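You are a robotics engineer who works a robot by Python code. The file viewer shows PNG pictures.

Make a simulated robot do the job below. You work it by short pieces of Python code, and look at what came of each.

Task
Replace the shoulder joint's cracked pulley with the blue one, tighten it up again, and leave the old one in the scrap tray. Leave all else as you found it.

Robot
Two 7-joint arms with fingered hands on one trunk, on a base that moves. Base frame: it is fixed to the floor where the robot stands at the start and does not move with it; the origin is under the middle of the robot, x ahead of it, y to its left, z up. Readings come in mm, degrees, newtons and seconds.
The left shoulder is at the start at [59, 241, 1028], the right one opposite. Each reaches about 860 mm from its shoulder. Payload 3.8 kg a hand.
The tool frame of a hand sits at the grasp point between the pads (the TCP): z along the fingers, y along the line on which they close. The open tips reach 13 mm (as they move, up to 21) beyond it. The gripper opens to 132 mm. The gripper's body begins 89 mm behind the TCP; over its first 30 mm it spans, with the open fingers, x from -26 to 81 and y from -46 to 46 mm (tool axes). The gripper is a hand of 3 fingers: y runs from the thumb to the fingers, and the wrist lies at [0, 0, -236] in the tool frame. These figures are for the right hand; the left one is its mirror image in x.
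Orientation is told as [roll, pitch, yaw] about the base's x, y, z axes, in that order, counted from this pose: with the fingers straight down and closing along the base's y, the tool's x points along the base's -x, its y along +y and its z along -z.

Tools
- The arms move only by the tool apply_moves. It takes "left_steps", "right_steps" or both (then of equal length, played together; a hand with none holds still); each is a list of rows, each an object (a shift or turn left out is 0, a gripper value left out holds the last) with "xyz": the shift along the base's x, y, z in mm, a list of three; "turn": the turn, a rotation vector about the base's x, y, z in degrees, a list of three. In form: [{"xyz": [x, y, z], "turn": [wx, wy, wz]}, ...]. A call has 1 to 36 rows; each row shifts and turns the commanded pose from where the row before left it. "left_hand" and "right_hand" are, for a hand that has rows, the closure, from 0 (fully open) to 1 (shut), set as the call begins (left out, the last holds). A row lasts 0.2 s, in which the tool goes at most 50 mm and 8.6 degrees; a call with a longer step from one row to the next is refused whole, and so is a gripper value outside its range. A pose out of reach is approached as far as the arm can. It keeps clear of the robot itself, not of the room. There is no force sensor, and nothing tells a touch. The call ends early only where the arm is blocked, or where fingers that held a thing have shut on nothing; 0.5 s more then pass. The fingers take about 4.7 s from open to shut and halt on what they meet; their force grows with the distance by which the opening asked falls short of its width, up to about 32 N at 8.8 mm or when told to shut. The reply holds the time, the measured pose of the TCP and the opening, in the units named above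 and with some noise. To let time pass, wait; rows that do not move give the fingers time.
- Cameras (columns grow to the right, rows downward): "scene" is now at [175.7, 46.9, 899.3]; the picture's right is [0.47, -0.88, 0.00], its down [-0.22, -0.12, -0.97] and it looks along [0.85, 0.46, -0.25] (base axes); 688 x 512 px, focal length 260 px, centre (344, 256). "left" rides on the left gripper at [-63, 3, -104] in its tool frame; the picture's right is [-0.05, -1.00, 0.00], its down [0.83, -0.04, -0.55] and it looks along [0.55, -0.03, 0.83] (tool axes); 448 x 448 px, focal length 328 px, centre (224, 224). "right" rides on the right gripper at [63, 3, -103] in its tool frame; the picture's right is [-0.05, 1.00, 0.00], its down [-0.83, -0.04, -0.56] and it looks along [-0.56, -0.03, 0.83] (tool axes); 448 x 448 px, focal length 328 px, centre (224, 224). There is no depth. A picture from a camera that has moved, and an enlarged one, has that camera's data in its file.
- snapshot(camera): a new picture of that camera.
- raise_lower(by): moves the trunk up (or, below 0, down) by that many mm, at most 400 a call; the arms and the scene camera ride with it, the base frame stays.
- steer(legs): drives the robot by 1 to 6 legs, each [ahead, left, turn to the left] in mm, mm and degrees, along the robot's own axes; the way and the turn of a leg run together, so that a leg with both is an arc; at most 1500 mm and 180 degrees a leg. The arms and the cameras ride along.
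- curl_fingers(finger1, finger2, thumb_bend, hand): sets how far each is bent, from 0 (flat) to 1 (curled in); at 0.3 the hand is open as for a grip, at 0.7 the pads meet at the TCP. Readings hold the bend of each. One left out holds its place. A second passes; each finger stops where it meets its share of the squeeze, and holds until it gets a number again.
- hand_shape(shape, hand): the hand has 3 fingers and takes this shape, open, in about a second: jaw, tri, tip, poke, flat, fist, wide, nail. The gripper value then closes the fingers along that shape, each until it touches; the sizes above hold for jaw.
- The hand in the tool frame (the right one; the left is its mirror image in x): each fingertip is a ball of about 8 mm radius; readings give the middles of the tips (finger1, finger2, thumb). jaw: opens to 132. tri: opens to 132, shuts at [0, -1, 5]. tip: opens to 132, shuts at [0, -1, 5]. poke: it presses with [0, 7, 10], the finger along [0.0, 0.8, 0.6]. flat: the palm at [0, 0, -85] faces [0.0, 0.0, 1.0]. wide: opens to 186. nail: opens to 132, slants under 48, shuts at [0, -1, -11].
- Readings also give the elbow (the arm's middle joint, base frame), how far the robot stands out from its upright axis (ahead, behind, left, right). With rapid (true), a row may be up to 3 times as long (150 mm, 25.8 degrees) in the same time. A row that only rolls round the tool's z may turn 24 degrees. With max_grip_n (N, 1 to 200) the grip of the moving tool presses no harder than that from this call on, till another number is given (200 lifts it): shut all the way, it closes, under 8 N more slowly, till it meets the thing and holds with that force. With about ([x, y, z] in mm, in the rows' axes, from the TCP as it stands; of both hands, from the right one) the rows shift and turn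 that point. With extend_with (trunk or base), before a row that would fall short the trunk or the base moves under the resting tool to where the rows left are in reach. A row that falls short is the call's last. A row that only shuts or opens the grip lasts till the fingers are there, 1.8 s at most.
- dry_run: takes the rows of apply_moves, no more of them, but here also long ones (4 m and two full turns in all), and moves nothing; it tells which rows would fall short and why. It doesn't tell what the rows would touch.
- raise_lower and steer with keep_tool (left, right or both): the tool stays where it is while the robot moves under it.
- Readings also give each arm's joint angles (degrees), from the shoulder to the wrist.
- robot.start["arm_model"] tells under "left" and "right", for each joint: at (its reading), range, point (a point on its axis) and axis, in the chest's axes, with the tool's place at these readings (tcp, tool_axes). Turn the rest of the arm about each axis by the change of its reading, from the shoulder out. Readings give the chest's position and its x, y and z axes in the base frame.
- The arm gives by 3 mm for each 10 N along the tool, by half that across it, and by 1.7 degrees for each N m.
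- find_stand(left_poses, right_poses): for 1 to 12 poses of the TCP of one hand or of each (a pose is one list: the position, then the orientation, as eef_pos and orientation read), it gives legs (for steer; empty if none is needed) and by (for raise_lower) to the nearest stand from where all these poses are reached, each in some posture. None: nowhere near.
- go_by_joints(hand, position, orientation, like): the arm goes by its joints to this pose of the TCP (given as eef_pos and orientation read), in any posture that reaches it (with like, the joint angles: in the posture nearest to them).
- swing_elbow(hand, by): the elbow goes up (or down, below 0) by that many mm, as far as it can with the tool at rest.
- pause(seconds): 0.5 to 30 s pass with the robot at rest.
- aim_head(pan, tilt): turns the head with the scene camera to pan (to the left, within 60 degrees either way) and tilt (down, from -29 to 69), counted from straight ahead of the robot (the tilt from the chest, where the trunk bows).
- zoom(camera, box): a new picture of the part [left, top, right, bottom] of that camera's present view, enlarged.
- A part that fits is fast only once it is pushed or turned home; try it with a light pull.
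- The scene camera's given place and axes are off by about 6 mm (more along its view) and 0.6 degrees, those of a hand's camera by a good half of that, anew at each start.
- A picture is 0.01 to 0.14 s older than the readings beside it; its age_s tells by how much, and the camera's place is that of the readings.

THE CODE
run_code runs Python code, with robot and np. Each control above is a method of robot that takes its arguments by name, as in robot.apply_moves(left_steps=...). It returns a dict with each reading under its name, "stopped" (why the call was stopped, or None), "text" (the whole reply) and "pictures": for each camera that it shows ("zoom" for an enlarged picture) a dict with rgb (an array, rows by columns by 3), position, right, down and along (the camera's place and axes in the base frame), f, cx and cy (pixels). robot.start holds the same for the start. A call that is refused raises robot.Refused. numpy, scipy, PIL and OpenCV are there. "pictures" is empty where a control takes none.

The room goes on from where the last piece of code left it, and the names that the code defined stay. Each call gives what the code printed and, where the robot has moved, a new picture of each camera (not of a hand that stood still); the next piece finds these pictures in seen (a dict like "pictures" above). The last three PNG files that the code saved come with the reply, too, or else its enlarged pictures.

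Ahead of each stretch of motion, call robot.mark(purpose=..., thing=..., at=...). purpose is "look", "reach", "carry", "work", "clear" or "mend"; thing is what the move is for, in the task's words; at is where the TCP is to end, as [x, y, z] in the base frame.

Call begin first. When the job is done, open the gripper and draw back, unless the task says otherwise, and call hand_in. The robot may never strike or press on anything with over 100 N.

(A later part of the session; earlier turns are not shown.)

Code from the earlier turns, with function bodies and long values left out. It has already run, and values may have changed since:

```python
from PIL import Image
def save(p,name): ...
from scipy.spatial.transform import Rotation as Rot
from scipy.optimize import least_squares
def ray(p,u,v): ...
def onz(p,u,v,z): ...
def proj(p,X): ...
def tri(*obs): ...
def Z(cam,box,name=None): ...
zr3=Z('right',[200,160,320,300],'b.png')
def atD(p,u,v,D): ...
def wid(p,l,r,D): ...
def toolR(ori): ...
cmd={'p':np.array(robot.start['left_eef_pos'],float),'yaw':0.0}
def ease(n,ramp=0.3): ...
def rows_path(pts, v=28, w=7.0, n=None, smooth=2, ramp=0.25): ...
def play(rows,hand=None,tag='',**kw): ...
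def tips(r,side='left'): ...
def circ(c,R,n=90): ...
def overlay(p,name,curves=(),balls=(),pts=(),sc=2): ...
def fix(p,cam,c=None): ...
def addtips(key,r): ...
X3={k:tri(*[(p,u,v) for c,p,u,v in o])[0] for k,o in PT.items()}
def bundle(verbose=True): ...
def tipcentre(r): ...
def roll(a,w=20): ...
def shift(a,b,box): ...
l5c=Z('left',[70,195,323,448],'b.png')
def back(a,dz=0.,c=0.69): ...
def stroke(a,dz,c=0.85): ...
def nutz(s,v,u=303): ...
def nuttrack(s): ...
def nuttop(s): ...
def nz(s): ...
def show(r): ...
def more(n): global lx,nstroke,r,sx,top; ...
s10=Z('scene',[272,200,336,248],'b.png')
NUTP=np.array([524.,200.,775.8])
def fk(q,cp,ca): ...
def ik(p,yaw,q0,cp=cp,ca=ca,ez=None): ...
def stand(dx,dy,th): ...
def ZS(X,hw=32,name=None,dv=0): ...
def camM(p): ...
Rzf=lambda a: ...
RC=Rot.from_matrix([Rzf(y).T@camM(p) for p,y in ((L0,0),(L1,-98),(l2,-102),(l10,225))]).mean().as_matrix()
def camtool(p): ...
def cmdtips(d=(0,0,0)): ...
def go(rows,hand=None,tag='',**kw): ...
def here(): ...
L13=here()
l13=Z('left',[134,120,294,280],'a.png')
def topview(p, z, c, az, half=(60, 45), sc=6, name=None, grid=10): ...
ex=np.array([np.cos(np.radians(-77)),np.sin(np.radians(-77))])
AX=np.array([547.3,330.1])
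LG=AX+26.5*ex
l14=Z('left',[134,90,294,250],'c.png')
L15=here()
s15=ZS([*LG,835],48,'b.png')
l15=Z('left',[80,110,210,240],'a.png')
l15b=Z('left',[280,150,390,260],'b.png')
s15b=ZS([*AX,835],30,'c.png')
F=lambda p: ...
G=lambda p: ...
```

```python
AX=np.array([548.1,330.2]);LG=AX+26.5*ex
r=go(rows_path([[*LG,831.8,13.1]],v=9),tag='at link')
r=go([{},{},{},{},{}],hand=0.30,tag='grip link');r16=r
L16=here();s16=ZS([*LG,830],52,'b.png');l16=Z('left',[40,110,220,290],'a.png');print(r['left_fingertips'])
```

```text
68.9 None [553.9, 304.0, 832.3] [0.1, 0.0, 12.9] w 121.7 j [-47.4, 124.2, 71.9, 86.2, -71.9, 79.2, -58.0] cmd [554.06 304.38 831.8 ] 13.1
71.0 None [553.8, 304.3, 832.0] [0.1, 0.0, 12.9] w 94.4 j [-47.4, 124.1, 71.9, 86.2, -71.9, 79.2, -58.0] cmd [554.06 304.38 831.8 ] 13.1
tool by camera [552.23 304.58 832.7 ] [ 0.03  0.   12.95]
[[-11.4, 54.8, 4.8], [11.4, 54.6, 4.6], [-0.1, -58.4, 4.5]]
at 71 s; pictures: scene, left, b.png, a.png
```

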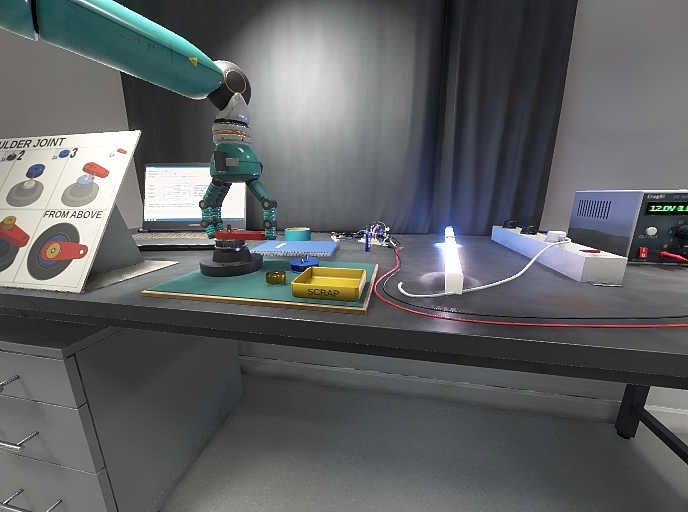

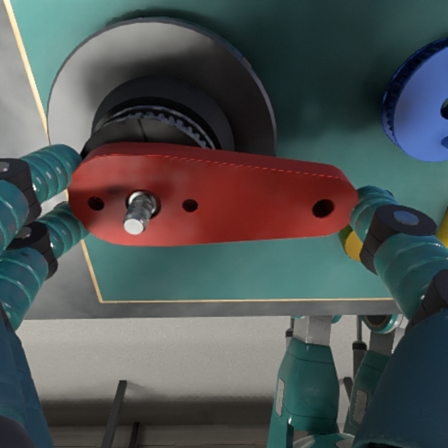

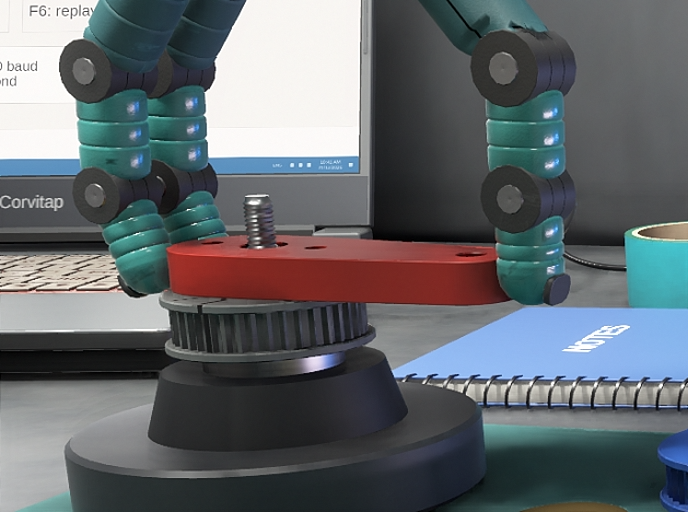

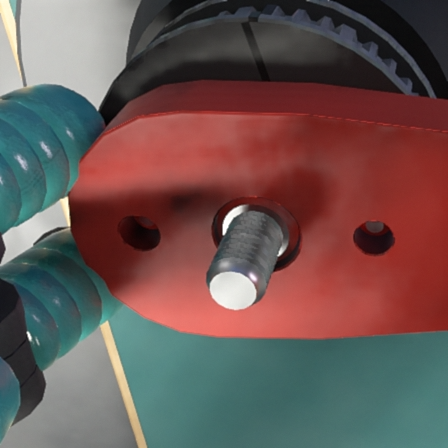

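```python
def cmdcam(p,P=None,yaw=None):
    P=cmd['p'] if P is None else P;yaw=cmd['yaw'] if yaw is None else yaw
    q=dict(p);R=Rzf(yaw);q['position']=P+R@[63.1,2.9,102.9];q['right'],q['down'],q['along']=(R@RC).T;return F(q)
print(onz(F(l16),232,291,847.1),onz(cmdcam(l16),232,291,847.1))
LINK0=cmd['p'].copy()
robot.mark(purpose='work',thing='red link: pull off the pins',at=[*LG.tolist(),866])
r=go([{},{'xyz':[0,0,1.5]},{'xyz':[0,0,2.5]},{'xyz':[0,0,2]}],hand=0.345,tag='lift link')
L17=here();s17=ZS([*LG,830],52,'b.png');l17=Z('left',[40,110,220,290],'a.png');print(r['left_fingertips'])
```

```text
[546.01 330.61 847.1 ] [548.44 330.28 847.1 ]
72.3 None [553.2, 304.2, 838.2] [0.0, 0.0, 12.9] w 92.1 j [-46.7, 124.0, 72.0, 86.1, -71.8, 80.1, -58.0] cmd [554.06 304.38 837.8 ] 13.1
tool by camera [552.34 303.89 837.27] [-0.01 -0.11 12.91]
[[-11.4, 54.8, 4.8], [11.4, 54.6, 4.6], [-0.1, -58.4, 4.5]]
at 72 s; pictures: scene, left, b.png, a.png
```

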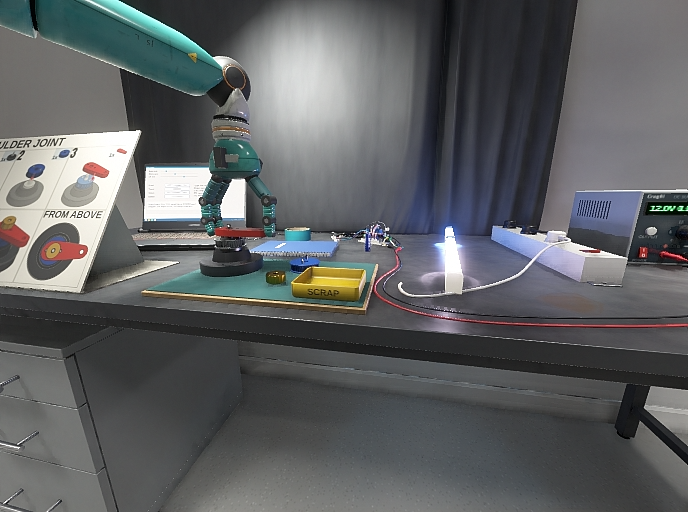

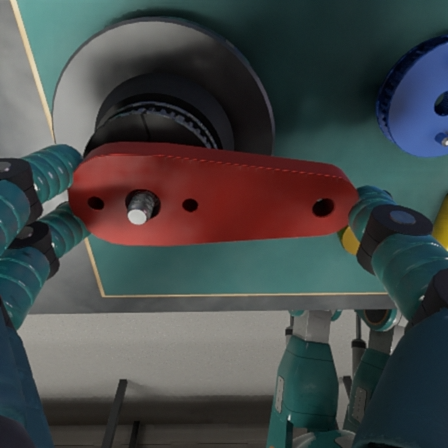

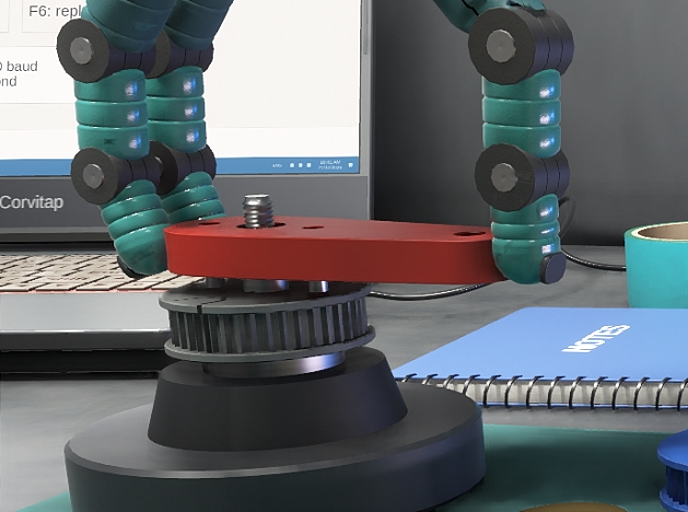

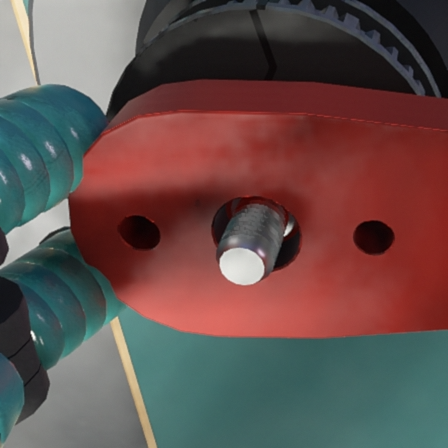

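```python
LINKP=np.array([469.,240.,772.6])
robot.mark(purpose='carry',thing='red link',at=LINKP.tolist())
def join(*parts):
    # parts: (pts,kwargs) played one after another; gives the rows
    p0,y0=cmd['p'].copy(),cmd['yaw'];rows=[]
    for pts,kw in parts:
        rows+=rows_path(pts,**kw);cmd['p']=np.array(pts[-1][:3],float);cmd['yaw']=pts[-1][3]
    cmd['p'],cmd['yaw']=p0,y0;return rows
def via(*wps):
    # explicit waypoints, one per row
    P=np.array([np.r_[cmd['p'],cmd['yaw']]]+[list(w) for w in wps],float)
    return [{'xyz':[float(x) for x in e[:3]],'turn':[0,0,float(e[3])]} for e in np.diff(P,axis=0)]
x0,y0=LG;x1,y1=LINKP[:2];Y=13.1
def mid(f,z,yaw=None): return [x0+(x1-x0)*f,y0+(y1-y0)*f,z,Y if yaw is None else yaw]
rows=via(mid(0,843),mid(0,852),mid(0,863),mid(.02,872),mid(.14,877),mid(.34,877),mid(.56,872),mid(.77,860),mid(.92,842),mid(.99,820),mid(1,800),mid(1,785),mid(1,776.5),mid(1,772.6))
r=go(rows,tag='link down')
L18=here();s18=ZS(LINKP,62,'b.png')
```

```text
75.4 None [468.4, 239.6, 773.7] [0.1, 0.0, 12.9] w 92.5 j [-44.4, 117.5, 63.5, 113.8, -80.2, 69.2, -37.9] cmd [469.  240.  772.6] 13.1
tool by camera [467.18 239.04 772.48] [ 0.11 -0.02 13.04]
at 75 s; pictures: scene, left, b.png
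```

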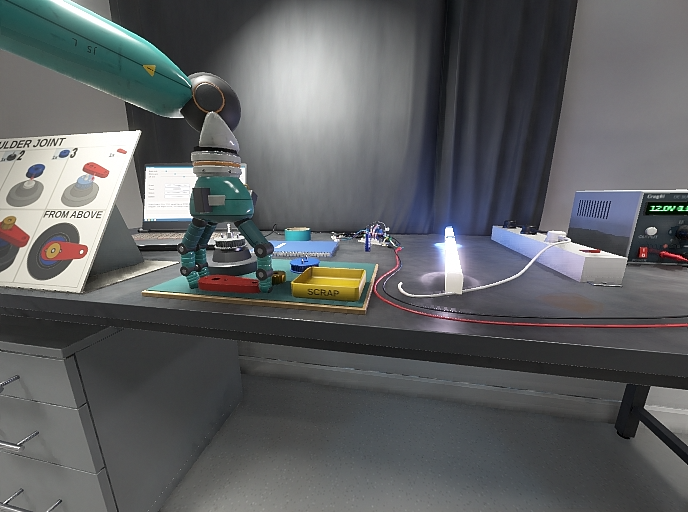

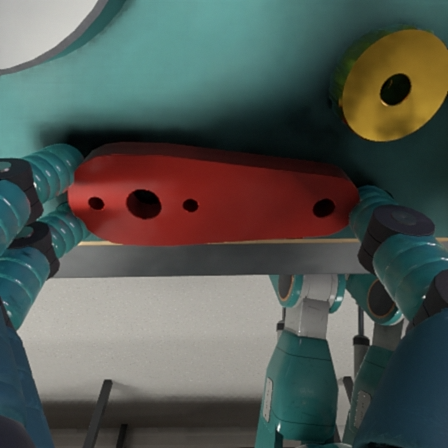

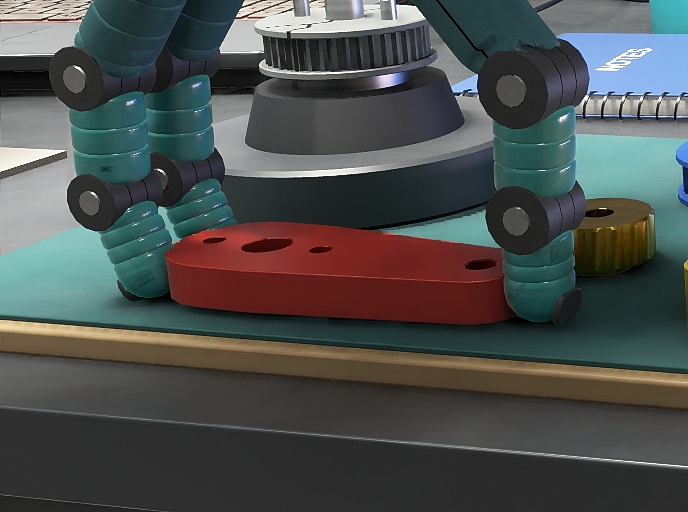

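```python
R12=robot.snapshot(camera='right')['pictures']['right'];zr12=Z('right',[315,120,420,225])
st=ZS([533,103,772],46,'b.png')
TC=np.array([533.,104.])
A=topview(fix(zr3,'right'),783,TC,-73,(62,55),5);B=topview(fix(zr12,'right'),783,TC,-73,(62,55),5);C=topview(F(l5c),783,TC,-73,(62,55),5);D_=topview(cmdcam(L13,NUTP,120),783,TC,-73,(62,55),5)
Image.fromarray(np.vstack([np.hstack([A,B]),np.hstack([C,D_])])).save('a.png')
```

```text
at 75 s; pictures: b.png, a.png
```

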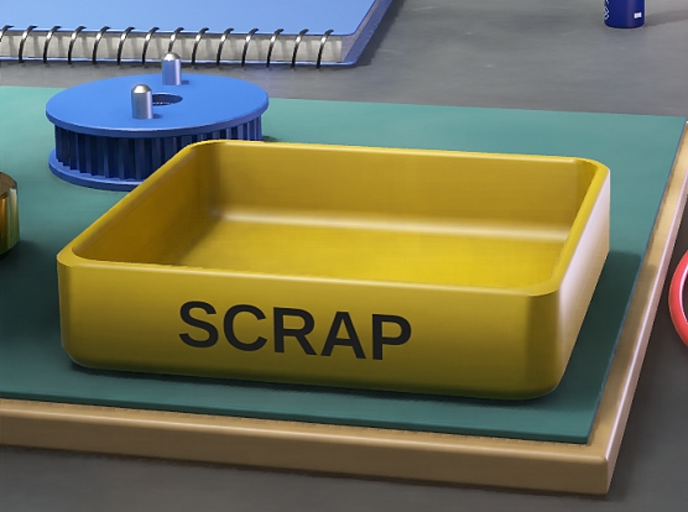

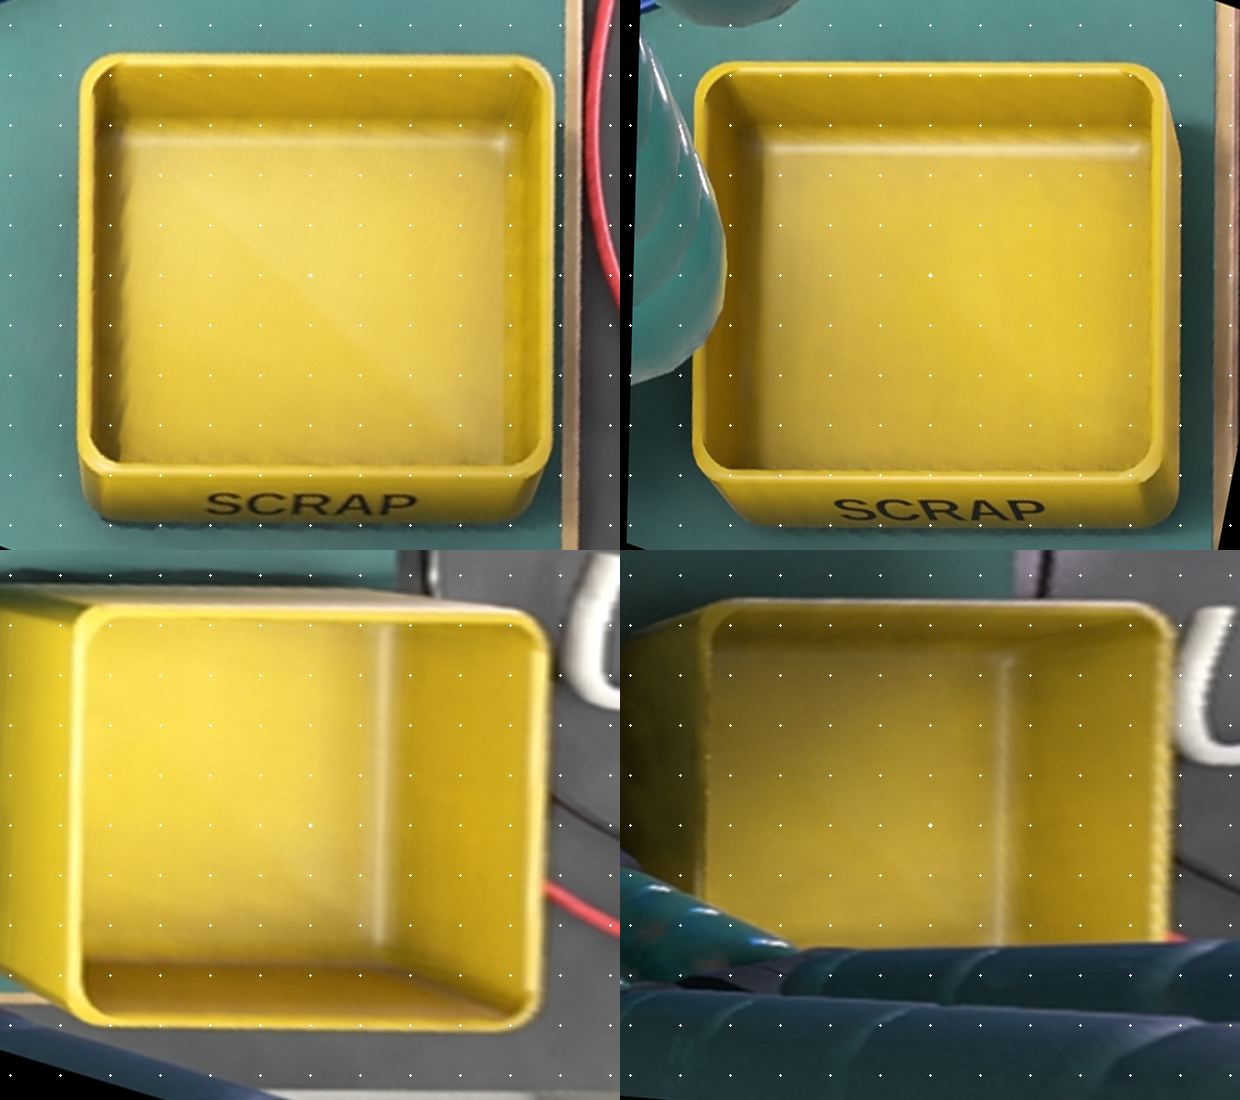

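```python
robot.mark(purpose='clear',thing='red link',at=[469,240,800])
r=go([{},{},{},{'xyz':[0,0,5]},{'xyz':[0,0,15]}],hand=0.17,tag='leave link')
L19=robot.snapshot(camera='left')['pictures']['left'];C19=cmdcam(L19)
robot.mark(purpose='reach',thing='cracked pulley',at=[*AX.tolist(),817.3])
r=go(rows_path([[474,246,880,14],[*AX,884,16.7],[*AX,842,16.7]],v=26,ramp=.25),hand=0.48,tag='over old pulley')
L20=here();C20=cmdcam(L20);s20=ZS([*AX,825],34,'b.png');l20=Z('left',[125,80,305,260],'a.png');c20=cmdcam(l20)
topview(C19,773.8,LINKP,-77,(75,35),6,'c.png');
```

```text
77.6 None [467.1, 238.6, 793.9] [0.0, 0.0, 12.9] w 110.1 j [-41.9, 116.3, 64.7, 114.1, -78.8, 72.6, -38.4] cmd [469.  240.  792.6] 13.1
80.3 None [548.1, 329.2, 841.6] [0.0, 0.0, 16.7] w 69.1 j [-44.1, 122.1, 68.2, 84.4, -70.8, 80.1, -58.2] cmd [548.1 330.2 842. ] 16.7
tool by camera [546.68 329.84 841.3 ] [-0.08 -0.   16.8 ]
at 80 s; pictures: scene, left, b.png, a.png, c.png
```

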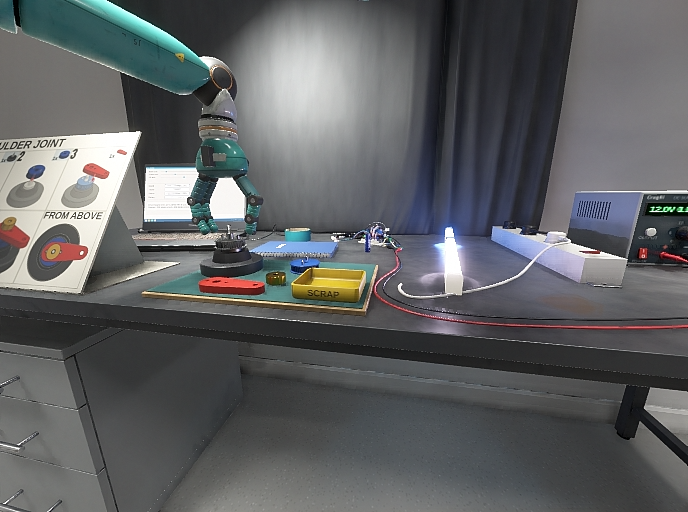

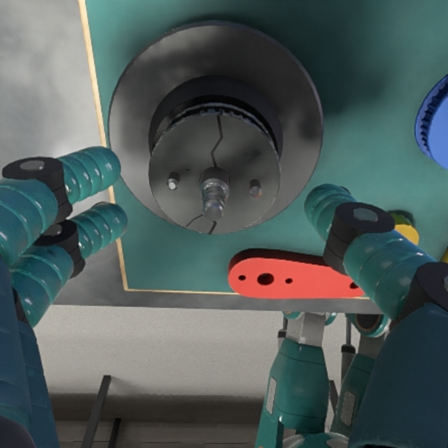

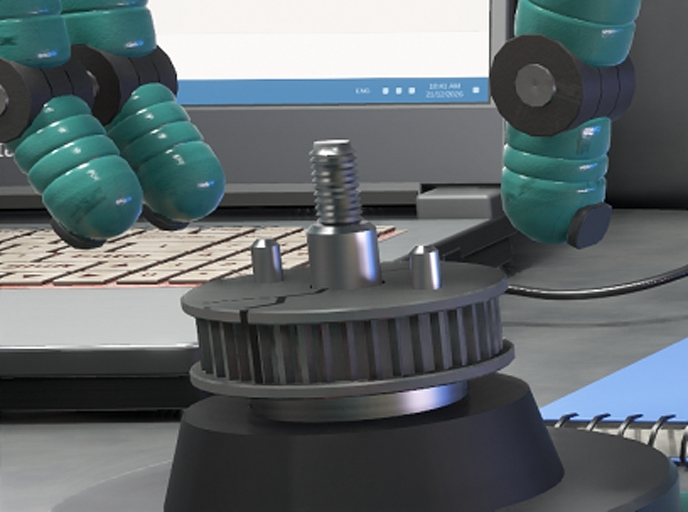

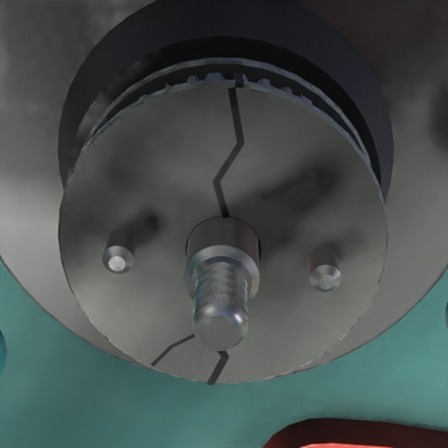

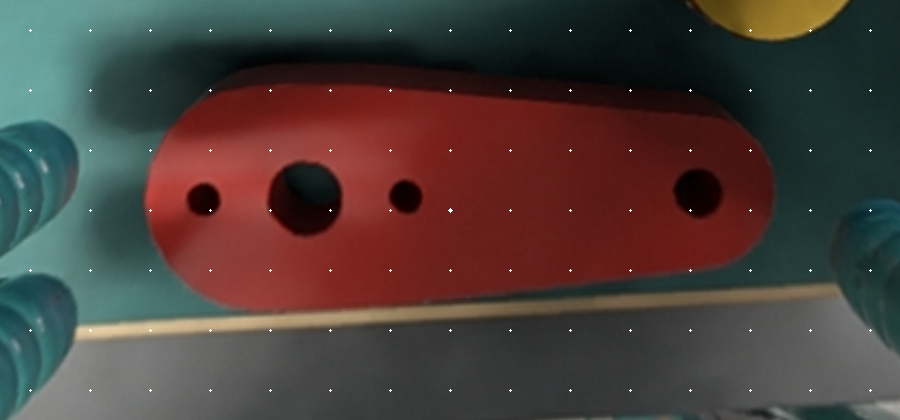

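```python
print(tri((c20,220,328),(G(s20),331,142)));pa=tri((c20,118,264),(G(s20),265,241));pb=tri((c20,325.5,282),(G(s20),424,247));print(pa,pb)
d=pb[0]-pa[0];print(np.degrees(np.arctan2(d[1],d[0])),np.linalg.norm(d),(pa[0]+pb[0])/2)
q=G(s20);Dj=np.linalg.norm(AX-q['position'][:2]);print('shaft',wid(q,(306,233),(376,230),Dj),atD(q,340,226,Dj))
assert np.linalg.norm((pa[0]+pb[0])[:2]/2-AX)<1.5
r=go(rows_path([[*AX,817.3,16.7]],v=10),tag='at old pulley')
r=go([{},{},{},{},{}],hand=0.70,tag='grip old');r21=r
L21=here();s21=ZS([*AX,825],40,'b.png');l21=Z('left',[110,100,320,310],'a.png');print(r['left_fingertips'],tipcentre(r))
```

```text
(array([548.84, 330.84, 847.12]), [0.21, 0.21])
(array([544.29, 346.78, 828.42]), [0.13, 0.13]) (array([552.21, 313.67, 828.38]), [0.19, 0.19])
-76.54189264753596 34.049033546418855 [548.25 330.23 828.4 ]
shaft (array([548.11, 330.15, 830.73]), np.float64(11.907723939687466)) [548.05 330.24 831.75]
81.4 None [547.2, 329.4, 816.5] [-0.1, -0.1, 16.7] w 69.1 j [-46.0, 122.8, 66.3, 84.8, -70.7, 76.1, -58.3] cmd [548.1 330.2 817.3] 16.7
83.4 None [547.2, 328.8, 818.2] [-0.1, -0.1, 16.7] w 45.9 j [-46.0, 122.8, 66.3, 84.9, -70.7, 76.1, -58.2] cmd [548.1 330.2 817.3] 16.7
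tool by camera [547.05 330.68 819.09] [-0.   -0.01 16.8 ]
[[-12.4, 29.5, 5.0], [11.8, 29.7, 5.3], [-0.3, -31.8, 3.3]] (array([-0.06,  0.09]), np.float64(31.8932776201519))
at 83 s; pictures: scene, left, b.png, a.png
```

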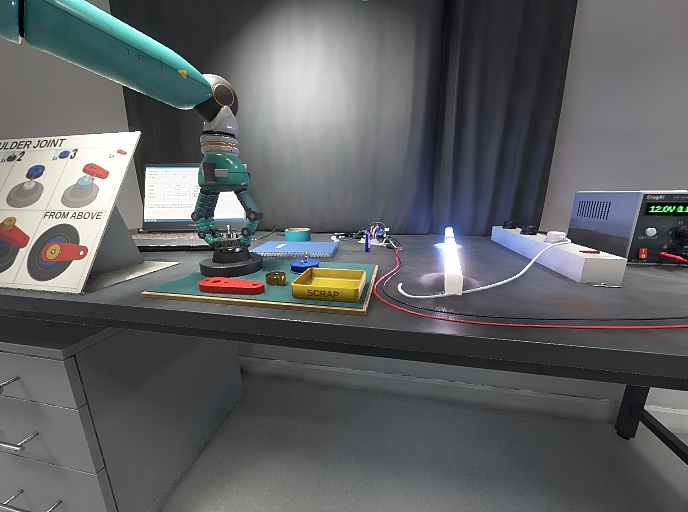

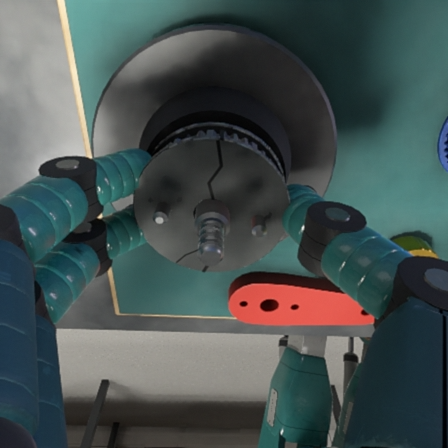

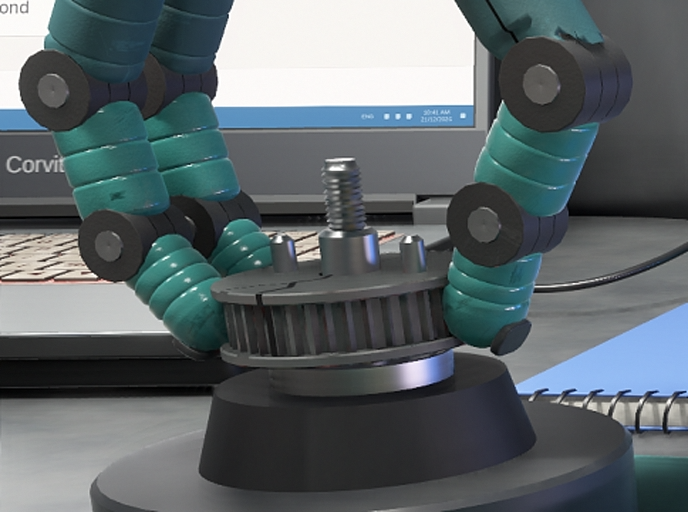

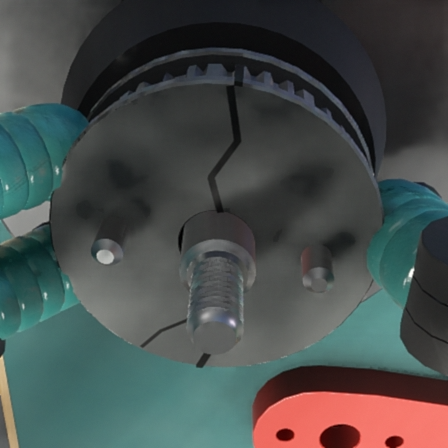

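```python
robot.mark(purpose='work',thing='cracked pulley: pull off the shaft',at=[*AX.tolist(),870])
r=go([{'xyz':[0,0,d]} for d in (2,3,4,3)],tag='lift old')
L22=here();s22=ZS([*AX,805],60,'b.png');l22=Z('left',[110,100,320,310],'a.png')
```

```text
84.5 None [548.0, 330.9, 828.8] [-0.1, -0.1, 16.7] w 45.5 j [-44.6, 122.5, 66.6, 84.7, -70.7, 77.8, -58.2] cmd [548.1 330.2 829.3] 16.7
tool by camera [547.53 330.79 828.22] [-0.04 -0.07 16.96]
at 85 s; pictures: scene, left, b.png, a.png
```

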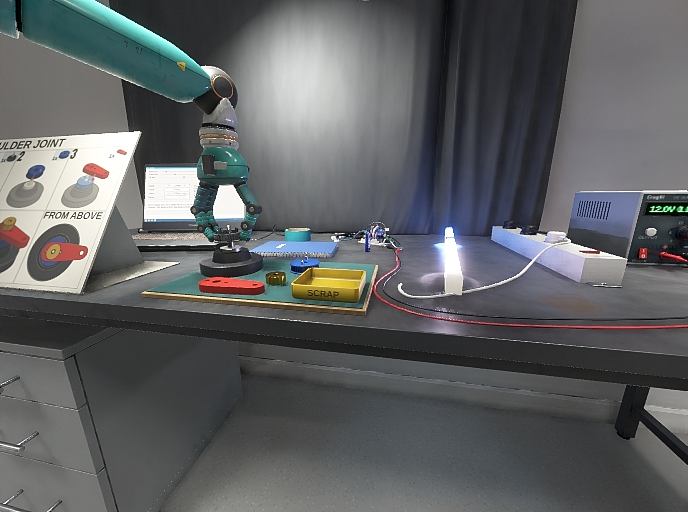

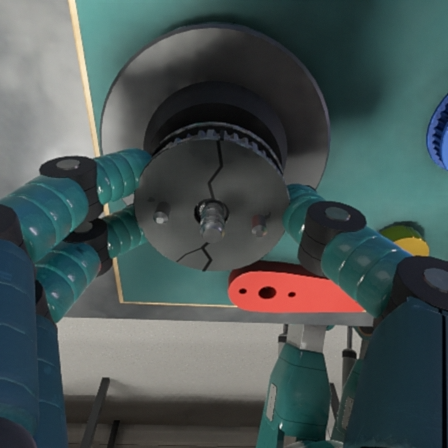

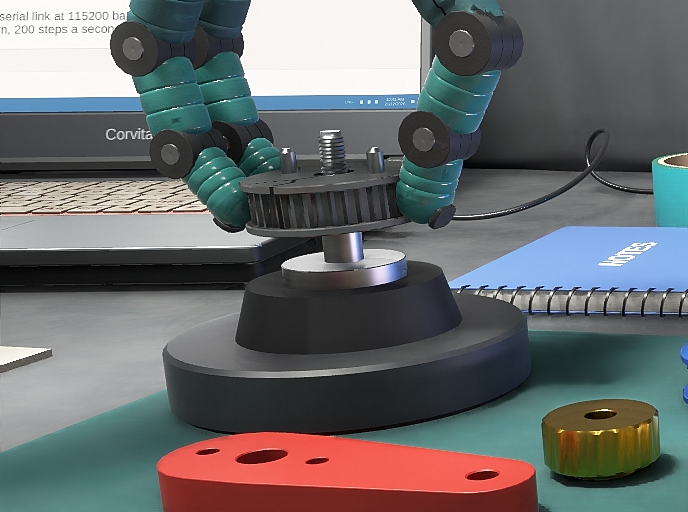

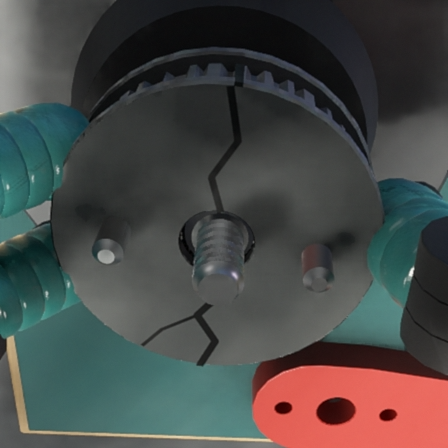

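```python
TRAY=np.array([535.2,102.3])
robot.mark(purpose='carry',thing='cracked pulley to the scrap tray',at=[*TRAY.tolist(),785])
x0,y0=AX;x1,y1=TRAY;Y=16.7
rows=via(mid(0,834),mid(0,843),mid(0,855),mid(0,867),mid(.03,876),mid(.12,880),mid(.26,879),mid(.42,874),mid(.58,865),mid(.73,853),mid(.86,839),mid(.95,824),mid(.995,811),mid(1,802),mid(1,799))
r=go(rows,tag='over tray');r23=r
L23=here();s23=ZS([*TRAY,790],46,'b.png');s23j=ZS([*AX,820],34,'c.png')
topview(cmdcam(L23),783,TRAY,-73.3,(62,55),6,'a.png');
```

```text
88.0 None [535.0, 100.6, 800.3] [-0.1, 0.0, 16.7] w 45.0 j [-43.0, 141.8, 69.3, 103.1, -72.8, 69.7, -21.4] cmd [535.2 102.3 799. ] 16.7
tool by camera [534.13 101.14 800.11] [-0.02 -0.09 16.85]
at 88 s; pictures: scene, left, b.png, c.png, a.png
```

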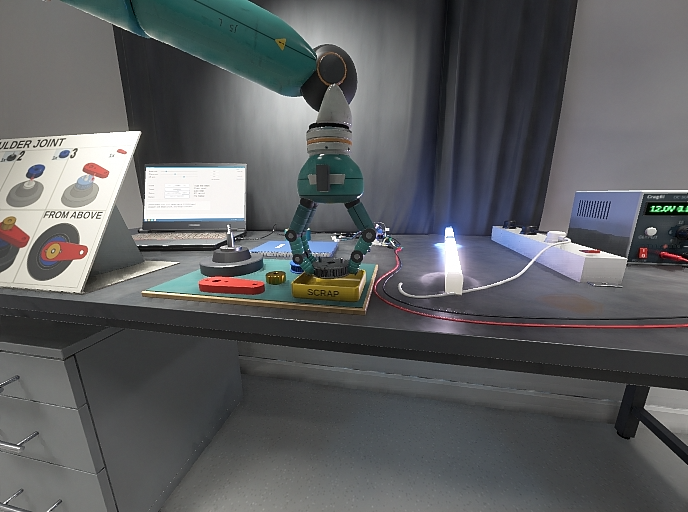

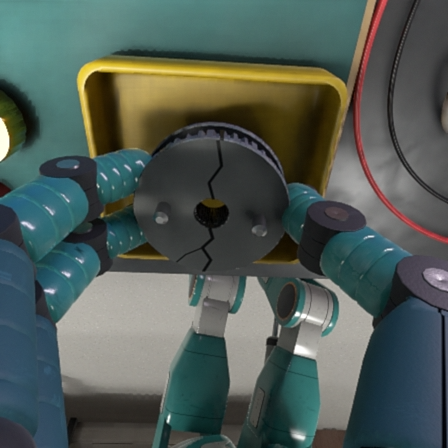

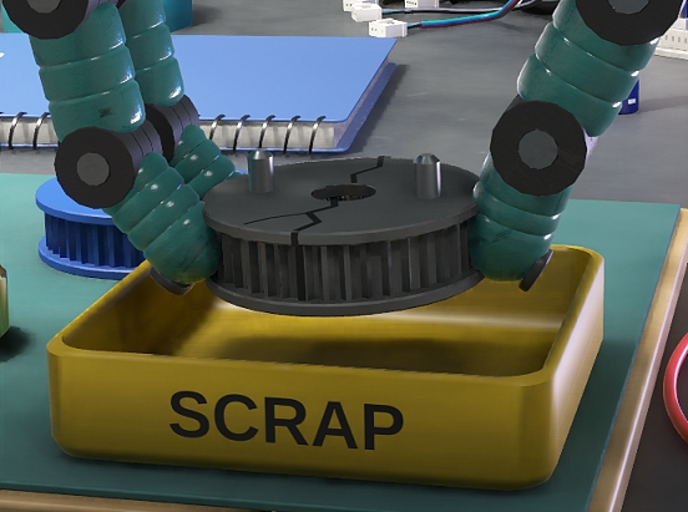

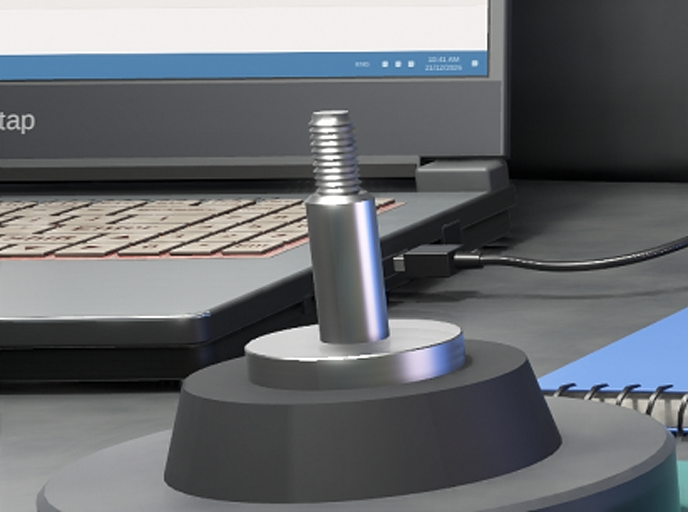

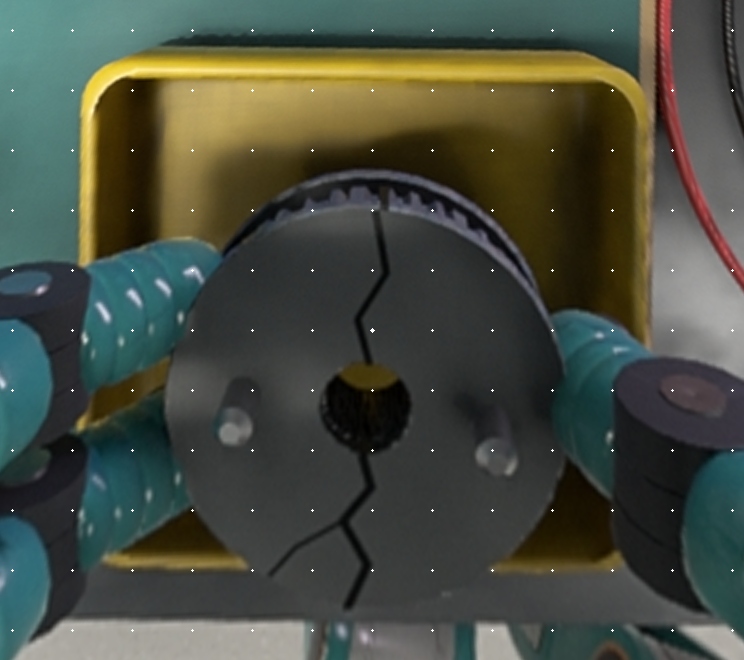

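```python
e1=np.array([np.cos(np.radians(-73.3)),np.sin(np.radians(-73.3)),0]);e2=np.array([-e1[1],e1[0],0])
def onplane(p,u,v,X,n):
    o,d=ray(p,u,v);return o+d*((X-o)@n)/(d@n)
P=cmd['p']
for nm,off_,E in (('finger',-12,[(186,292),(153,275),(140,250),(112,215)]),('disc',-20,[(95,208),(72,200),(56,168)]),('thumb',0,[(524,290),(551,255),(550,240),(566,205)]),('tdisc',-10,[(540,194),(573,182),(586,148)]),('rim near',-39.5,[(60,343),(540,372)])):
    print(nm,[(round(float((X-P)@e1),1),round(float(X[2]-P[2]),1)) for X in (onplane(G(s23),u,v,P+off_*e2,e2) for u,v in E)])
```

```text
finger [(-29.7, -13.4), (-36.3, -10.4), (-38.7, -5.4), (-44.1, 1.4)]
disc [(-44.4, 5.0), (-48.9, 6.3), (-51.8, 12.5)]
thumb [(34.7, -13.3), (40.0, -6.0), (39.8, -3.0), (42.8, 4.1)]
tdisc [(39.2, 8.8), (45.3, 11.4), (47.7, 17.9)]
rim near [(-44.7, -15.3), (43.6, -15.2)]
at 88 s; pictures: none, as the robot has not moved
```

```python
r=go(rows_path([[*(TRAY-1.5*e1[:2]),788,16.7]],v=6),tag='in tray')
robot.mark(purpose='clear',thing='cracked pulley',at=[*cmd['p'][:2].tolist(),810])
r=go([{},{},{},{}],hand=0.58,tag='release old')
L24=here();s24=ZS([*TRAY,790],46,'b.png')
```

```text
88.8 None [534.9, 102.9, 788.5] [-0.1, -0.1, 16.7] w 45.0 j [-43.9, 141.9, 68.5, 103.3, -73.6, 68.1, -21.3] cmd [534.77 103.74 788.  ] 16.7
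90.4 None [534.8, 102.9, 788.9] [-0.1, -0.1, 16.7] w 55.3 j [-43.9, 141.9, 68.5, 103.3, -73.6, 68.2, -21.3] cmd [534.77 103.74 788.  ] 16.7
tool by camera [532.31 102.77 789.03] [-0.06 -0.07 16.85]
at 90 s; pictures: scene, left, b.png
```

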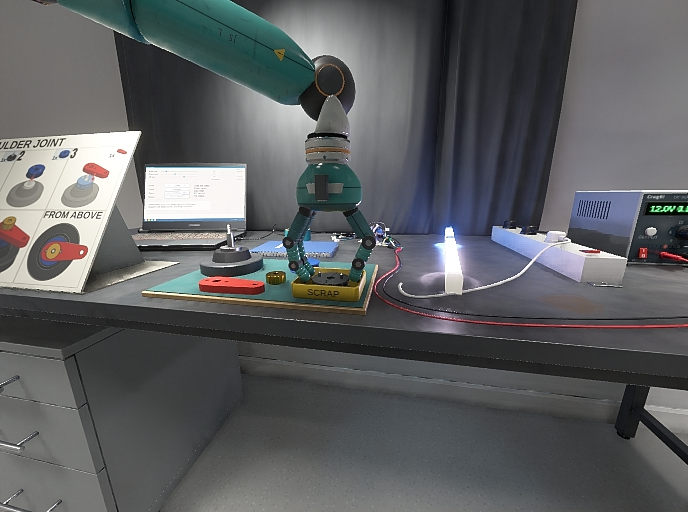

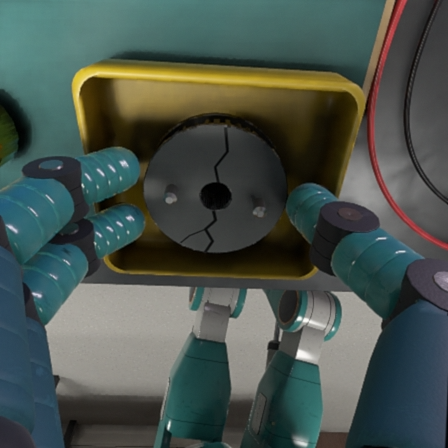

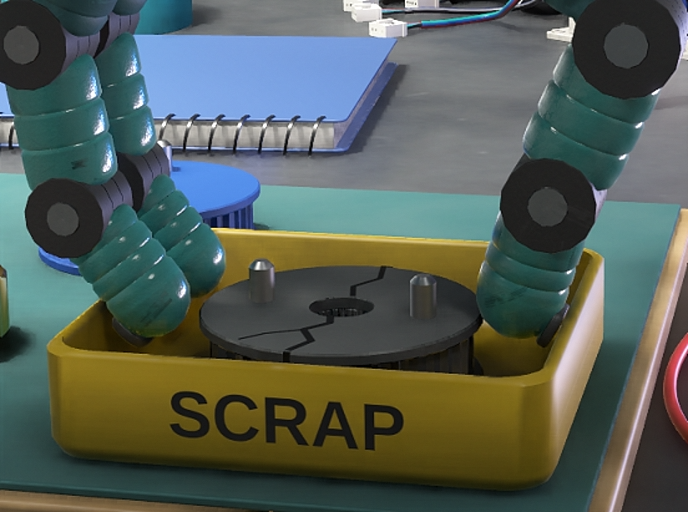

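```python
BL=np.array([605.5,201.9])
r=go([{'xyz':[0,0,6]},{'xyz':[0,0,12]}],tag='out of tray')
robot.mark(purpose='reach',thing='blue pulley',at=[*BL.tolist(),775])
r=go(rows_path([[545,118,828,13],[*BL,830,-10],[*BL,800,-10]],v=24,ramp=.25),hand=0.49,tag='over blue')
L25=here();s25=ZS([*BL,785],34,'b.png');l25=Z('left',[125,80,305,260],'a.png');c25=cmdcam(l25)
```

```text
91.2 None [533.9, 104.5, 806.5] [-0.2, -0.1, 16.7] w 54.9 j [-41.8, 141.2, 68.9, 103.4, -72.1, 70.3, -21.8] cmd [534.77 103.74 806.  ] 16.7
93.5 None [604.1, 202.3, 800.4] [0.0, 0.1, -10.2] w 66.0 j [-49.0, 141.0, 69.9, 80.5, -68.8, 73.2, -71.9] cmd [605.5 201.9 800. ] -10.0
tool by camera [604.41 202.09 799.64] [  0.     0.04 -10.16]
at 93 s; pictures: scene, left, b.png, a.png
```

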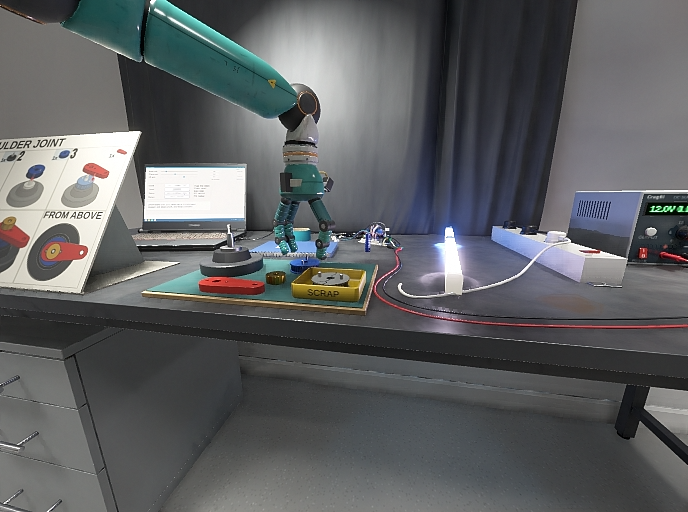

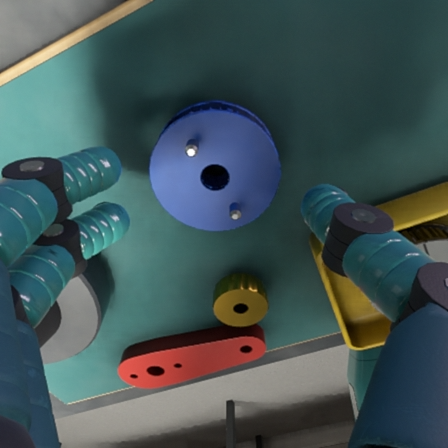

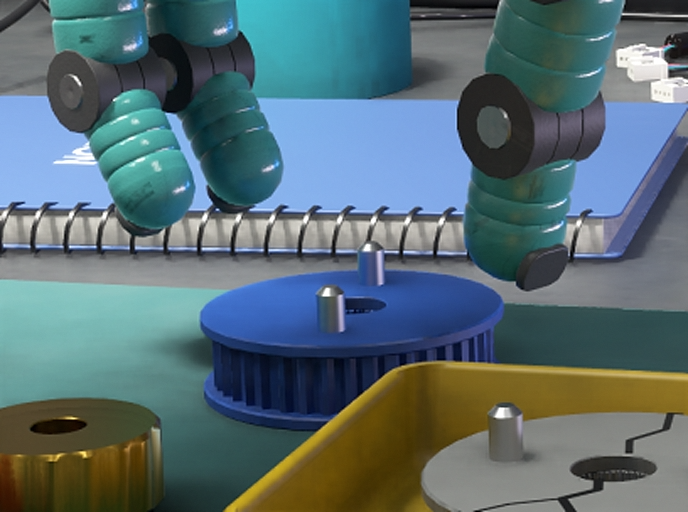

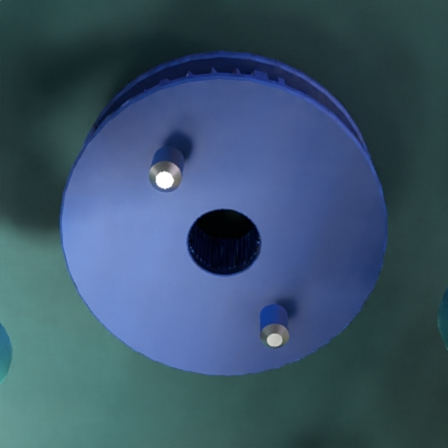

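```python
pa=tri((c25,165,180),(G(s25),370.5,243));pb=tri((c25,274.5,340),(G(s25),330,287));print(pa,pb)
d=pa[0]-pb[0];m=(pa[0]+pb[0])/2;print(np.degrees(np.arctan2(d[1],d[0])),np.linalg.norm(d),m,onz(c25,224.5,242,m[2]-8.2))
assert np.linalg.norm(m[:2]-BL)<2.5 and abs(m[2]-784.5)<1.5
BL=m[:2].copy();zg=m[2]-9.6
r=go(rows_path([[*BL,zg,-10]],v=10),tag='at blue')
r=go([{},{},{},{},{}],hand=0.68,tag='grip blue');r26=r
L26=here();s26=ZS([*BL,785],34,'b.png');l26=Z('left',[110,100,320,310],'a.png');print(r['left_fingertips'],tipcentre(r))
```

```text
(array([621.53, 208.99, 784.35]), [0.35, 0.35]) (array([590.07, 195.34, 784.43]), [0.31, 0.31])
23.455874915574736 34.28526613571729 [605.8  202.17 784.39] [606.21 201.73 776.19]
94.7 None [606.3, 202.9, 774.5] [0.0, 0.1, -10.1] w 66.0 j [-52.4, 141.9, 70.5, 80.0, -70.0, 70.5, -71.7] cmd [605.8  202.17 774.79] -10.0
96.8 None [606.1, 202.9, 774.7] [0.0, 0.1, -10.1] w 45.2 j [-52.4, 141.8, 70.5, 80.1, -70.0, 70.5, -71.7] cmd [605.8  202.17 774.79] -10.0
tool by camera [605.85 202.81 775.52] [  0.04   0.02 -10.12]
[[-11.3, 31.9, 4.9], [12.1, 31.5, 5.8], [-0.5, -29.9, 3.6]] (array([-0.11,  2.01]), np.float64(31.91469851566999))
at 97 s; pictures: scene, left, b.png, a.png
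```

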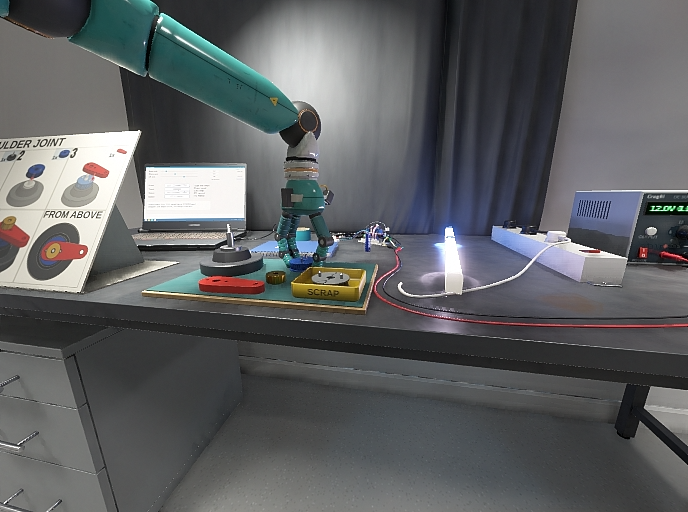

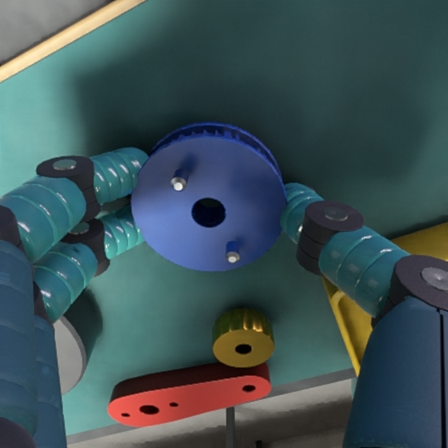

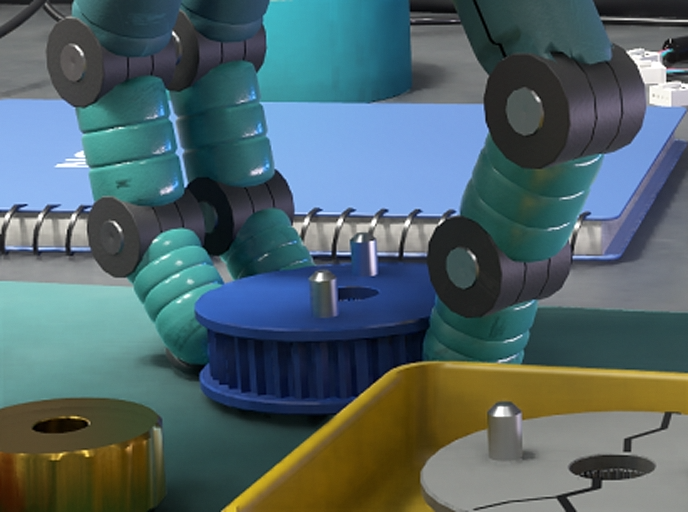

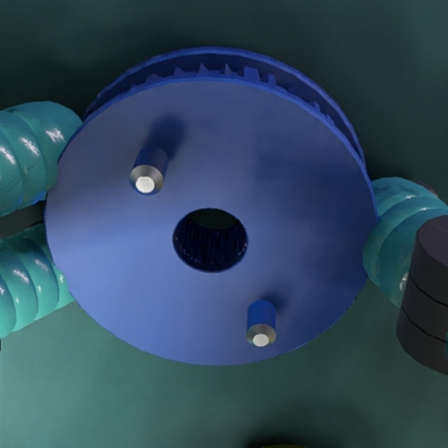

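```python
from scipy.ndimage import map_coordinates,gaussian_filter
def edges(p,C,w=7,minq=2.5):
    im=gaussian_filter(np.asarray(p['rgb']).astype(float),(1,1,0));uv=proj(p,C);t=np.gradient(uv,axis=0);n=np.stack([t[:,1],-t[:,0]],1);n/=np.linalg.norm(n,axis=1)[:,None]
    s=np.arange(-w,w+.01,.25);out=[]
    for a,b in zip(uv,n):
        q=a+s[:,None]*b;v=np.stack([map_coordinates(im[...,k],[q[:,1]-.5,q[:,0]-.5],order=1,mode='nearest') for k in range(3)],1);g=np.linalg.norm(np.gradient(v,.25,axis=0),axis=1);i=g.argmax()
        if g[i]>minq and 0<i<len(s)-1: out.append(q[i])
    return np.array(out)
def fitpulley(views,x0,rimcam=None,h=8.2):
    # views: (cam,[pinA uv,pinB uv,hole uv or None]); x: top centre, tilt x, tilt y, pin azimuth
    def RR(x): return Rot.from_rotvec(np.radians([x[3],x[4],0])).as_matrix()@Rzf(x[5])
    E=np.zeros((0,2))
    def f(x):
        R=RR(x);res=[]
        for c,U in views:
            for M,u in zip(([17,0,h],[-17,0,h],[0,0,0]),U):
                if u is not None: res+=list(proj(c,x[:3]+R@M)-u)
        for u,v in E:
            X=onplane(rimcam,u,v,x[:3],R[:,2]);res.append((np.linalg.norm(X-x[:3])-28)*3)
        return np.r_[res,x[3:5]*.1]
    x=least_squares(f,x0).x
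    if rimcam is not None:
        for w in (7,3):
            E=edges(rimcam,x[:3]+circ([0,0,0],28,80)@RR(x).T,w);s=least_squares(f,x,loss='soft_l1');x=s.x
        print('res',s.fun[:6*len(views)].round(1),'rim',len(E),np.std(s.fun[-2-len(E):-2])/3)
    return x
c26=cmdcam(l26)
xb=fitpulley([(c26,[(145,185),(261,340),(210.5,240.5)])],np.r_[cmd['p']+[0,0,3],0,0,23],c26);print(xb,xb[:3]-cmd['p'])
xb2=fitpulley([(c26,[(145,185),(261,340),(210.5,240.5)]),(G(s26),[(363.5,234),(322,272),None])],xb,c26);print(xb2,xb2[:3]-cmd['p'])
c22=cmdcam(l22,np.array([*AX,829.3]),16.7)
xo=fitpulley([(c22,[(105,257),(318,284),None])],np.r_[*AX,832,0,0,103],c22);print('old',xo,xo[:3]-[*AX,829.3])
```

```text
res [ 0.2 -2.   0.5 -0.9  0.6 -0.9] rim 73 0.1983734432295937
[606.65 203.87 779.59  -2.3    0.73  23.68] [0.85 1.7  4.79]
res [ 0.3 -2.3 -0.4 -1.4  0.2 -0.7 -0.  -0.8  1.5 -3.3  1.1  0.8] rim 68 0.17572590017767276
[606.09 204.05 778.7   -2.38   1.37  23.71] [0.29 1.88 3.9 ]
res [ 0.2 -0.6  0.6 -0.4 -0.1 -1.2] rim 58 0.17283453526528483
old [548.21 331.22 834.55  -2.27  -1.84 101.98] [0.11 1.02 5.25]
at 97 s; pictures: none, as the robot has not moved
```

```python
cmd['tilt']=np.zeros(2)
def Rof(yaw,tilt): return Rot.from_rotvec(np.radians([tilt[0],tilt[1],0])).as_matrix()@Rzf(yaw)
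def cmdcam(p,P=None,yaw=None,tilt=None):
    P=cmd['p'] if P is None else P;yaw=cmd['yaw'] if yaw is None else yaw;tilt=cmd['tilt'] if tilt is None else tilt
    q=dict(p);R=Rof(yaw,tilt);q['position']=P+R@[63.1,2.9,102.9];q['right'],q['down'],q['along']=(R@RC).T;return F(q)
def state(): return np.r_[cmd['p'],cmd['yaw'],cmd['tilt']]
def gow(W,hand=None,tag='',**kw):
    # W: one [x,y,z,yaw,tiltx,tilty] per row
    W=[state()]+[np.array(w,float) for w in W];rows=[]
    for a,b in zip(W[:-1],W[1:]):
        t=np.degrees(Rot.from_matrix(Rof(b[3],b[4:])@Rof(a[3],a[4:]).T).as_rotvec())
        rows.append({'xyz':(b[:3]-a[:3]).tolist(),'turn':t.tolist()})
    r=go(rows,hand,tag,**kw);cmd['p']=W[-1][:3].copy();cmd['yaw']=float(W[-1][3]);cmd['tilt']=W[-1][4:].copy();return r
def lerp(a,b,f,z,g=None):
    g=f if g is None else g;w=a+(b-a)*f;w[3:]=a[3:]+(b[3:]-a[3:])*g;w[2]=z;return w
yawB=-10+(103.2-23.7)
tiltB=(Rzf(yawB)@[2.5,-0.7,0])[:2]
offB=Rof(yawB,tiltB)@[0,1.92,3.9]
a=state();b=np.r_[AX-offB[:2],863,yawB,tiltB];print(b)
robot.mark(purpose='carry',thing='blue pulley onto the shaft',at=[*b[:2].tolist(),816.5])
W=[lerp(a,b,f,z,g) for f,z,g in ((0,780,0),(0,791,.03),(.02,808,.11),(.08,828,.21),(.18,848,.31),(.31,864,.41),(.46,874,.51),(.61,878,.61),(.75,879,.71),(.87,877,.81),(.95,873,.9),(.99,868,.97),(1,864.5,1),(1,863,1))]
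r=gow(W,tag='blue over stud')
L27=here();s27=ZS([*AX,850],34,'b.png');l27=Z('left',[110,100,320,310],'a.png');c27=cmdcam(l27)
```

```text
[549.75 329.63 863.    69.5    1.53   2.1 ]
100.0 None [549.5, 329.8, 862.7] [2.5, -0.8, 69.4] w 45.2 j [-37.3, 124.6, 63.0, 81.8, -69.4, 84.4, -5.8] cmd [549.75 329.63 863.  ] 69.5
tool by camera [549.35 328.22 862.79] [ 2.44 -0.99 69.42]
at 100 s; pictures: scene, left, b.png, a.png
```

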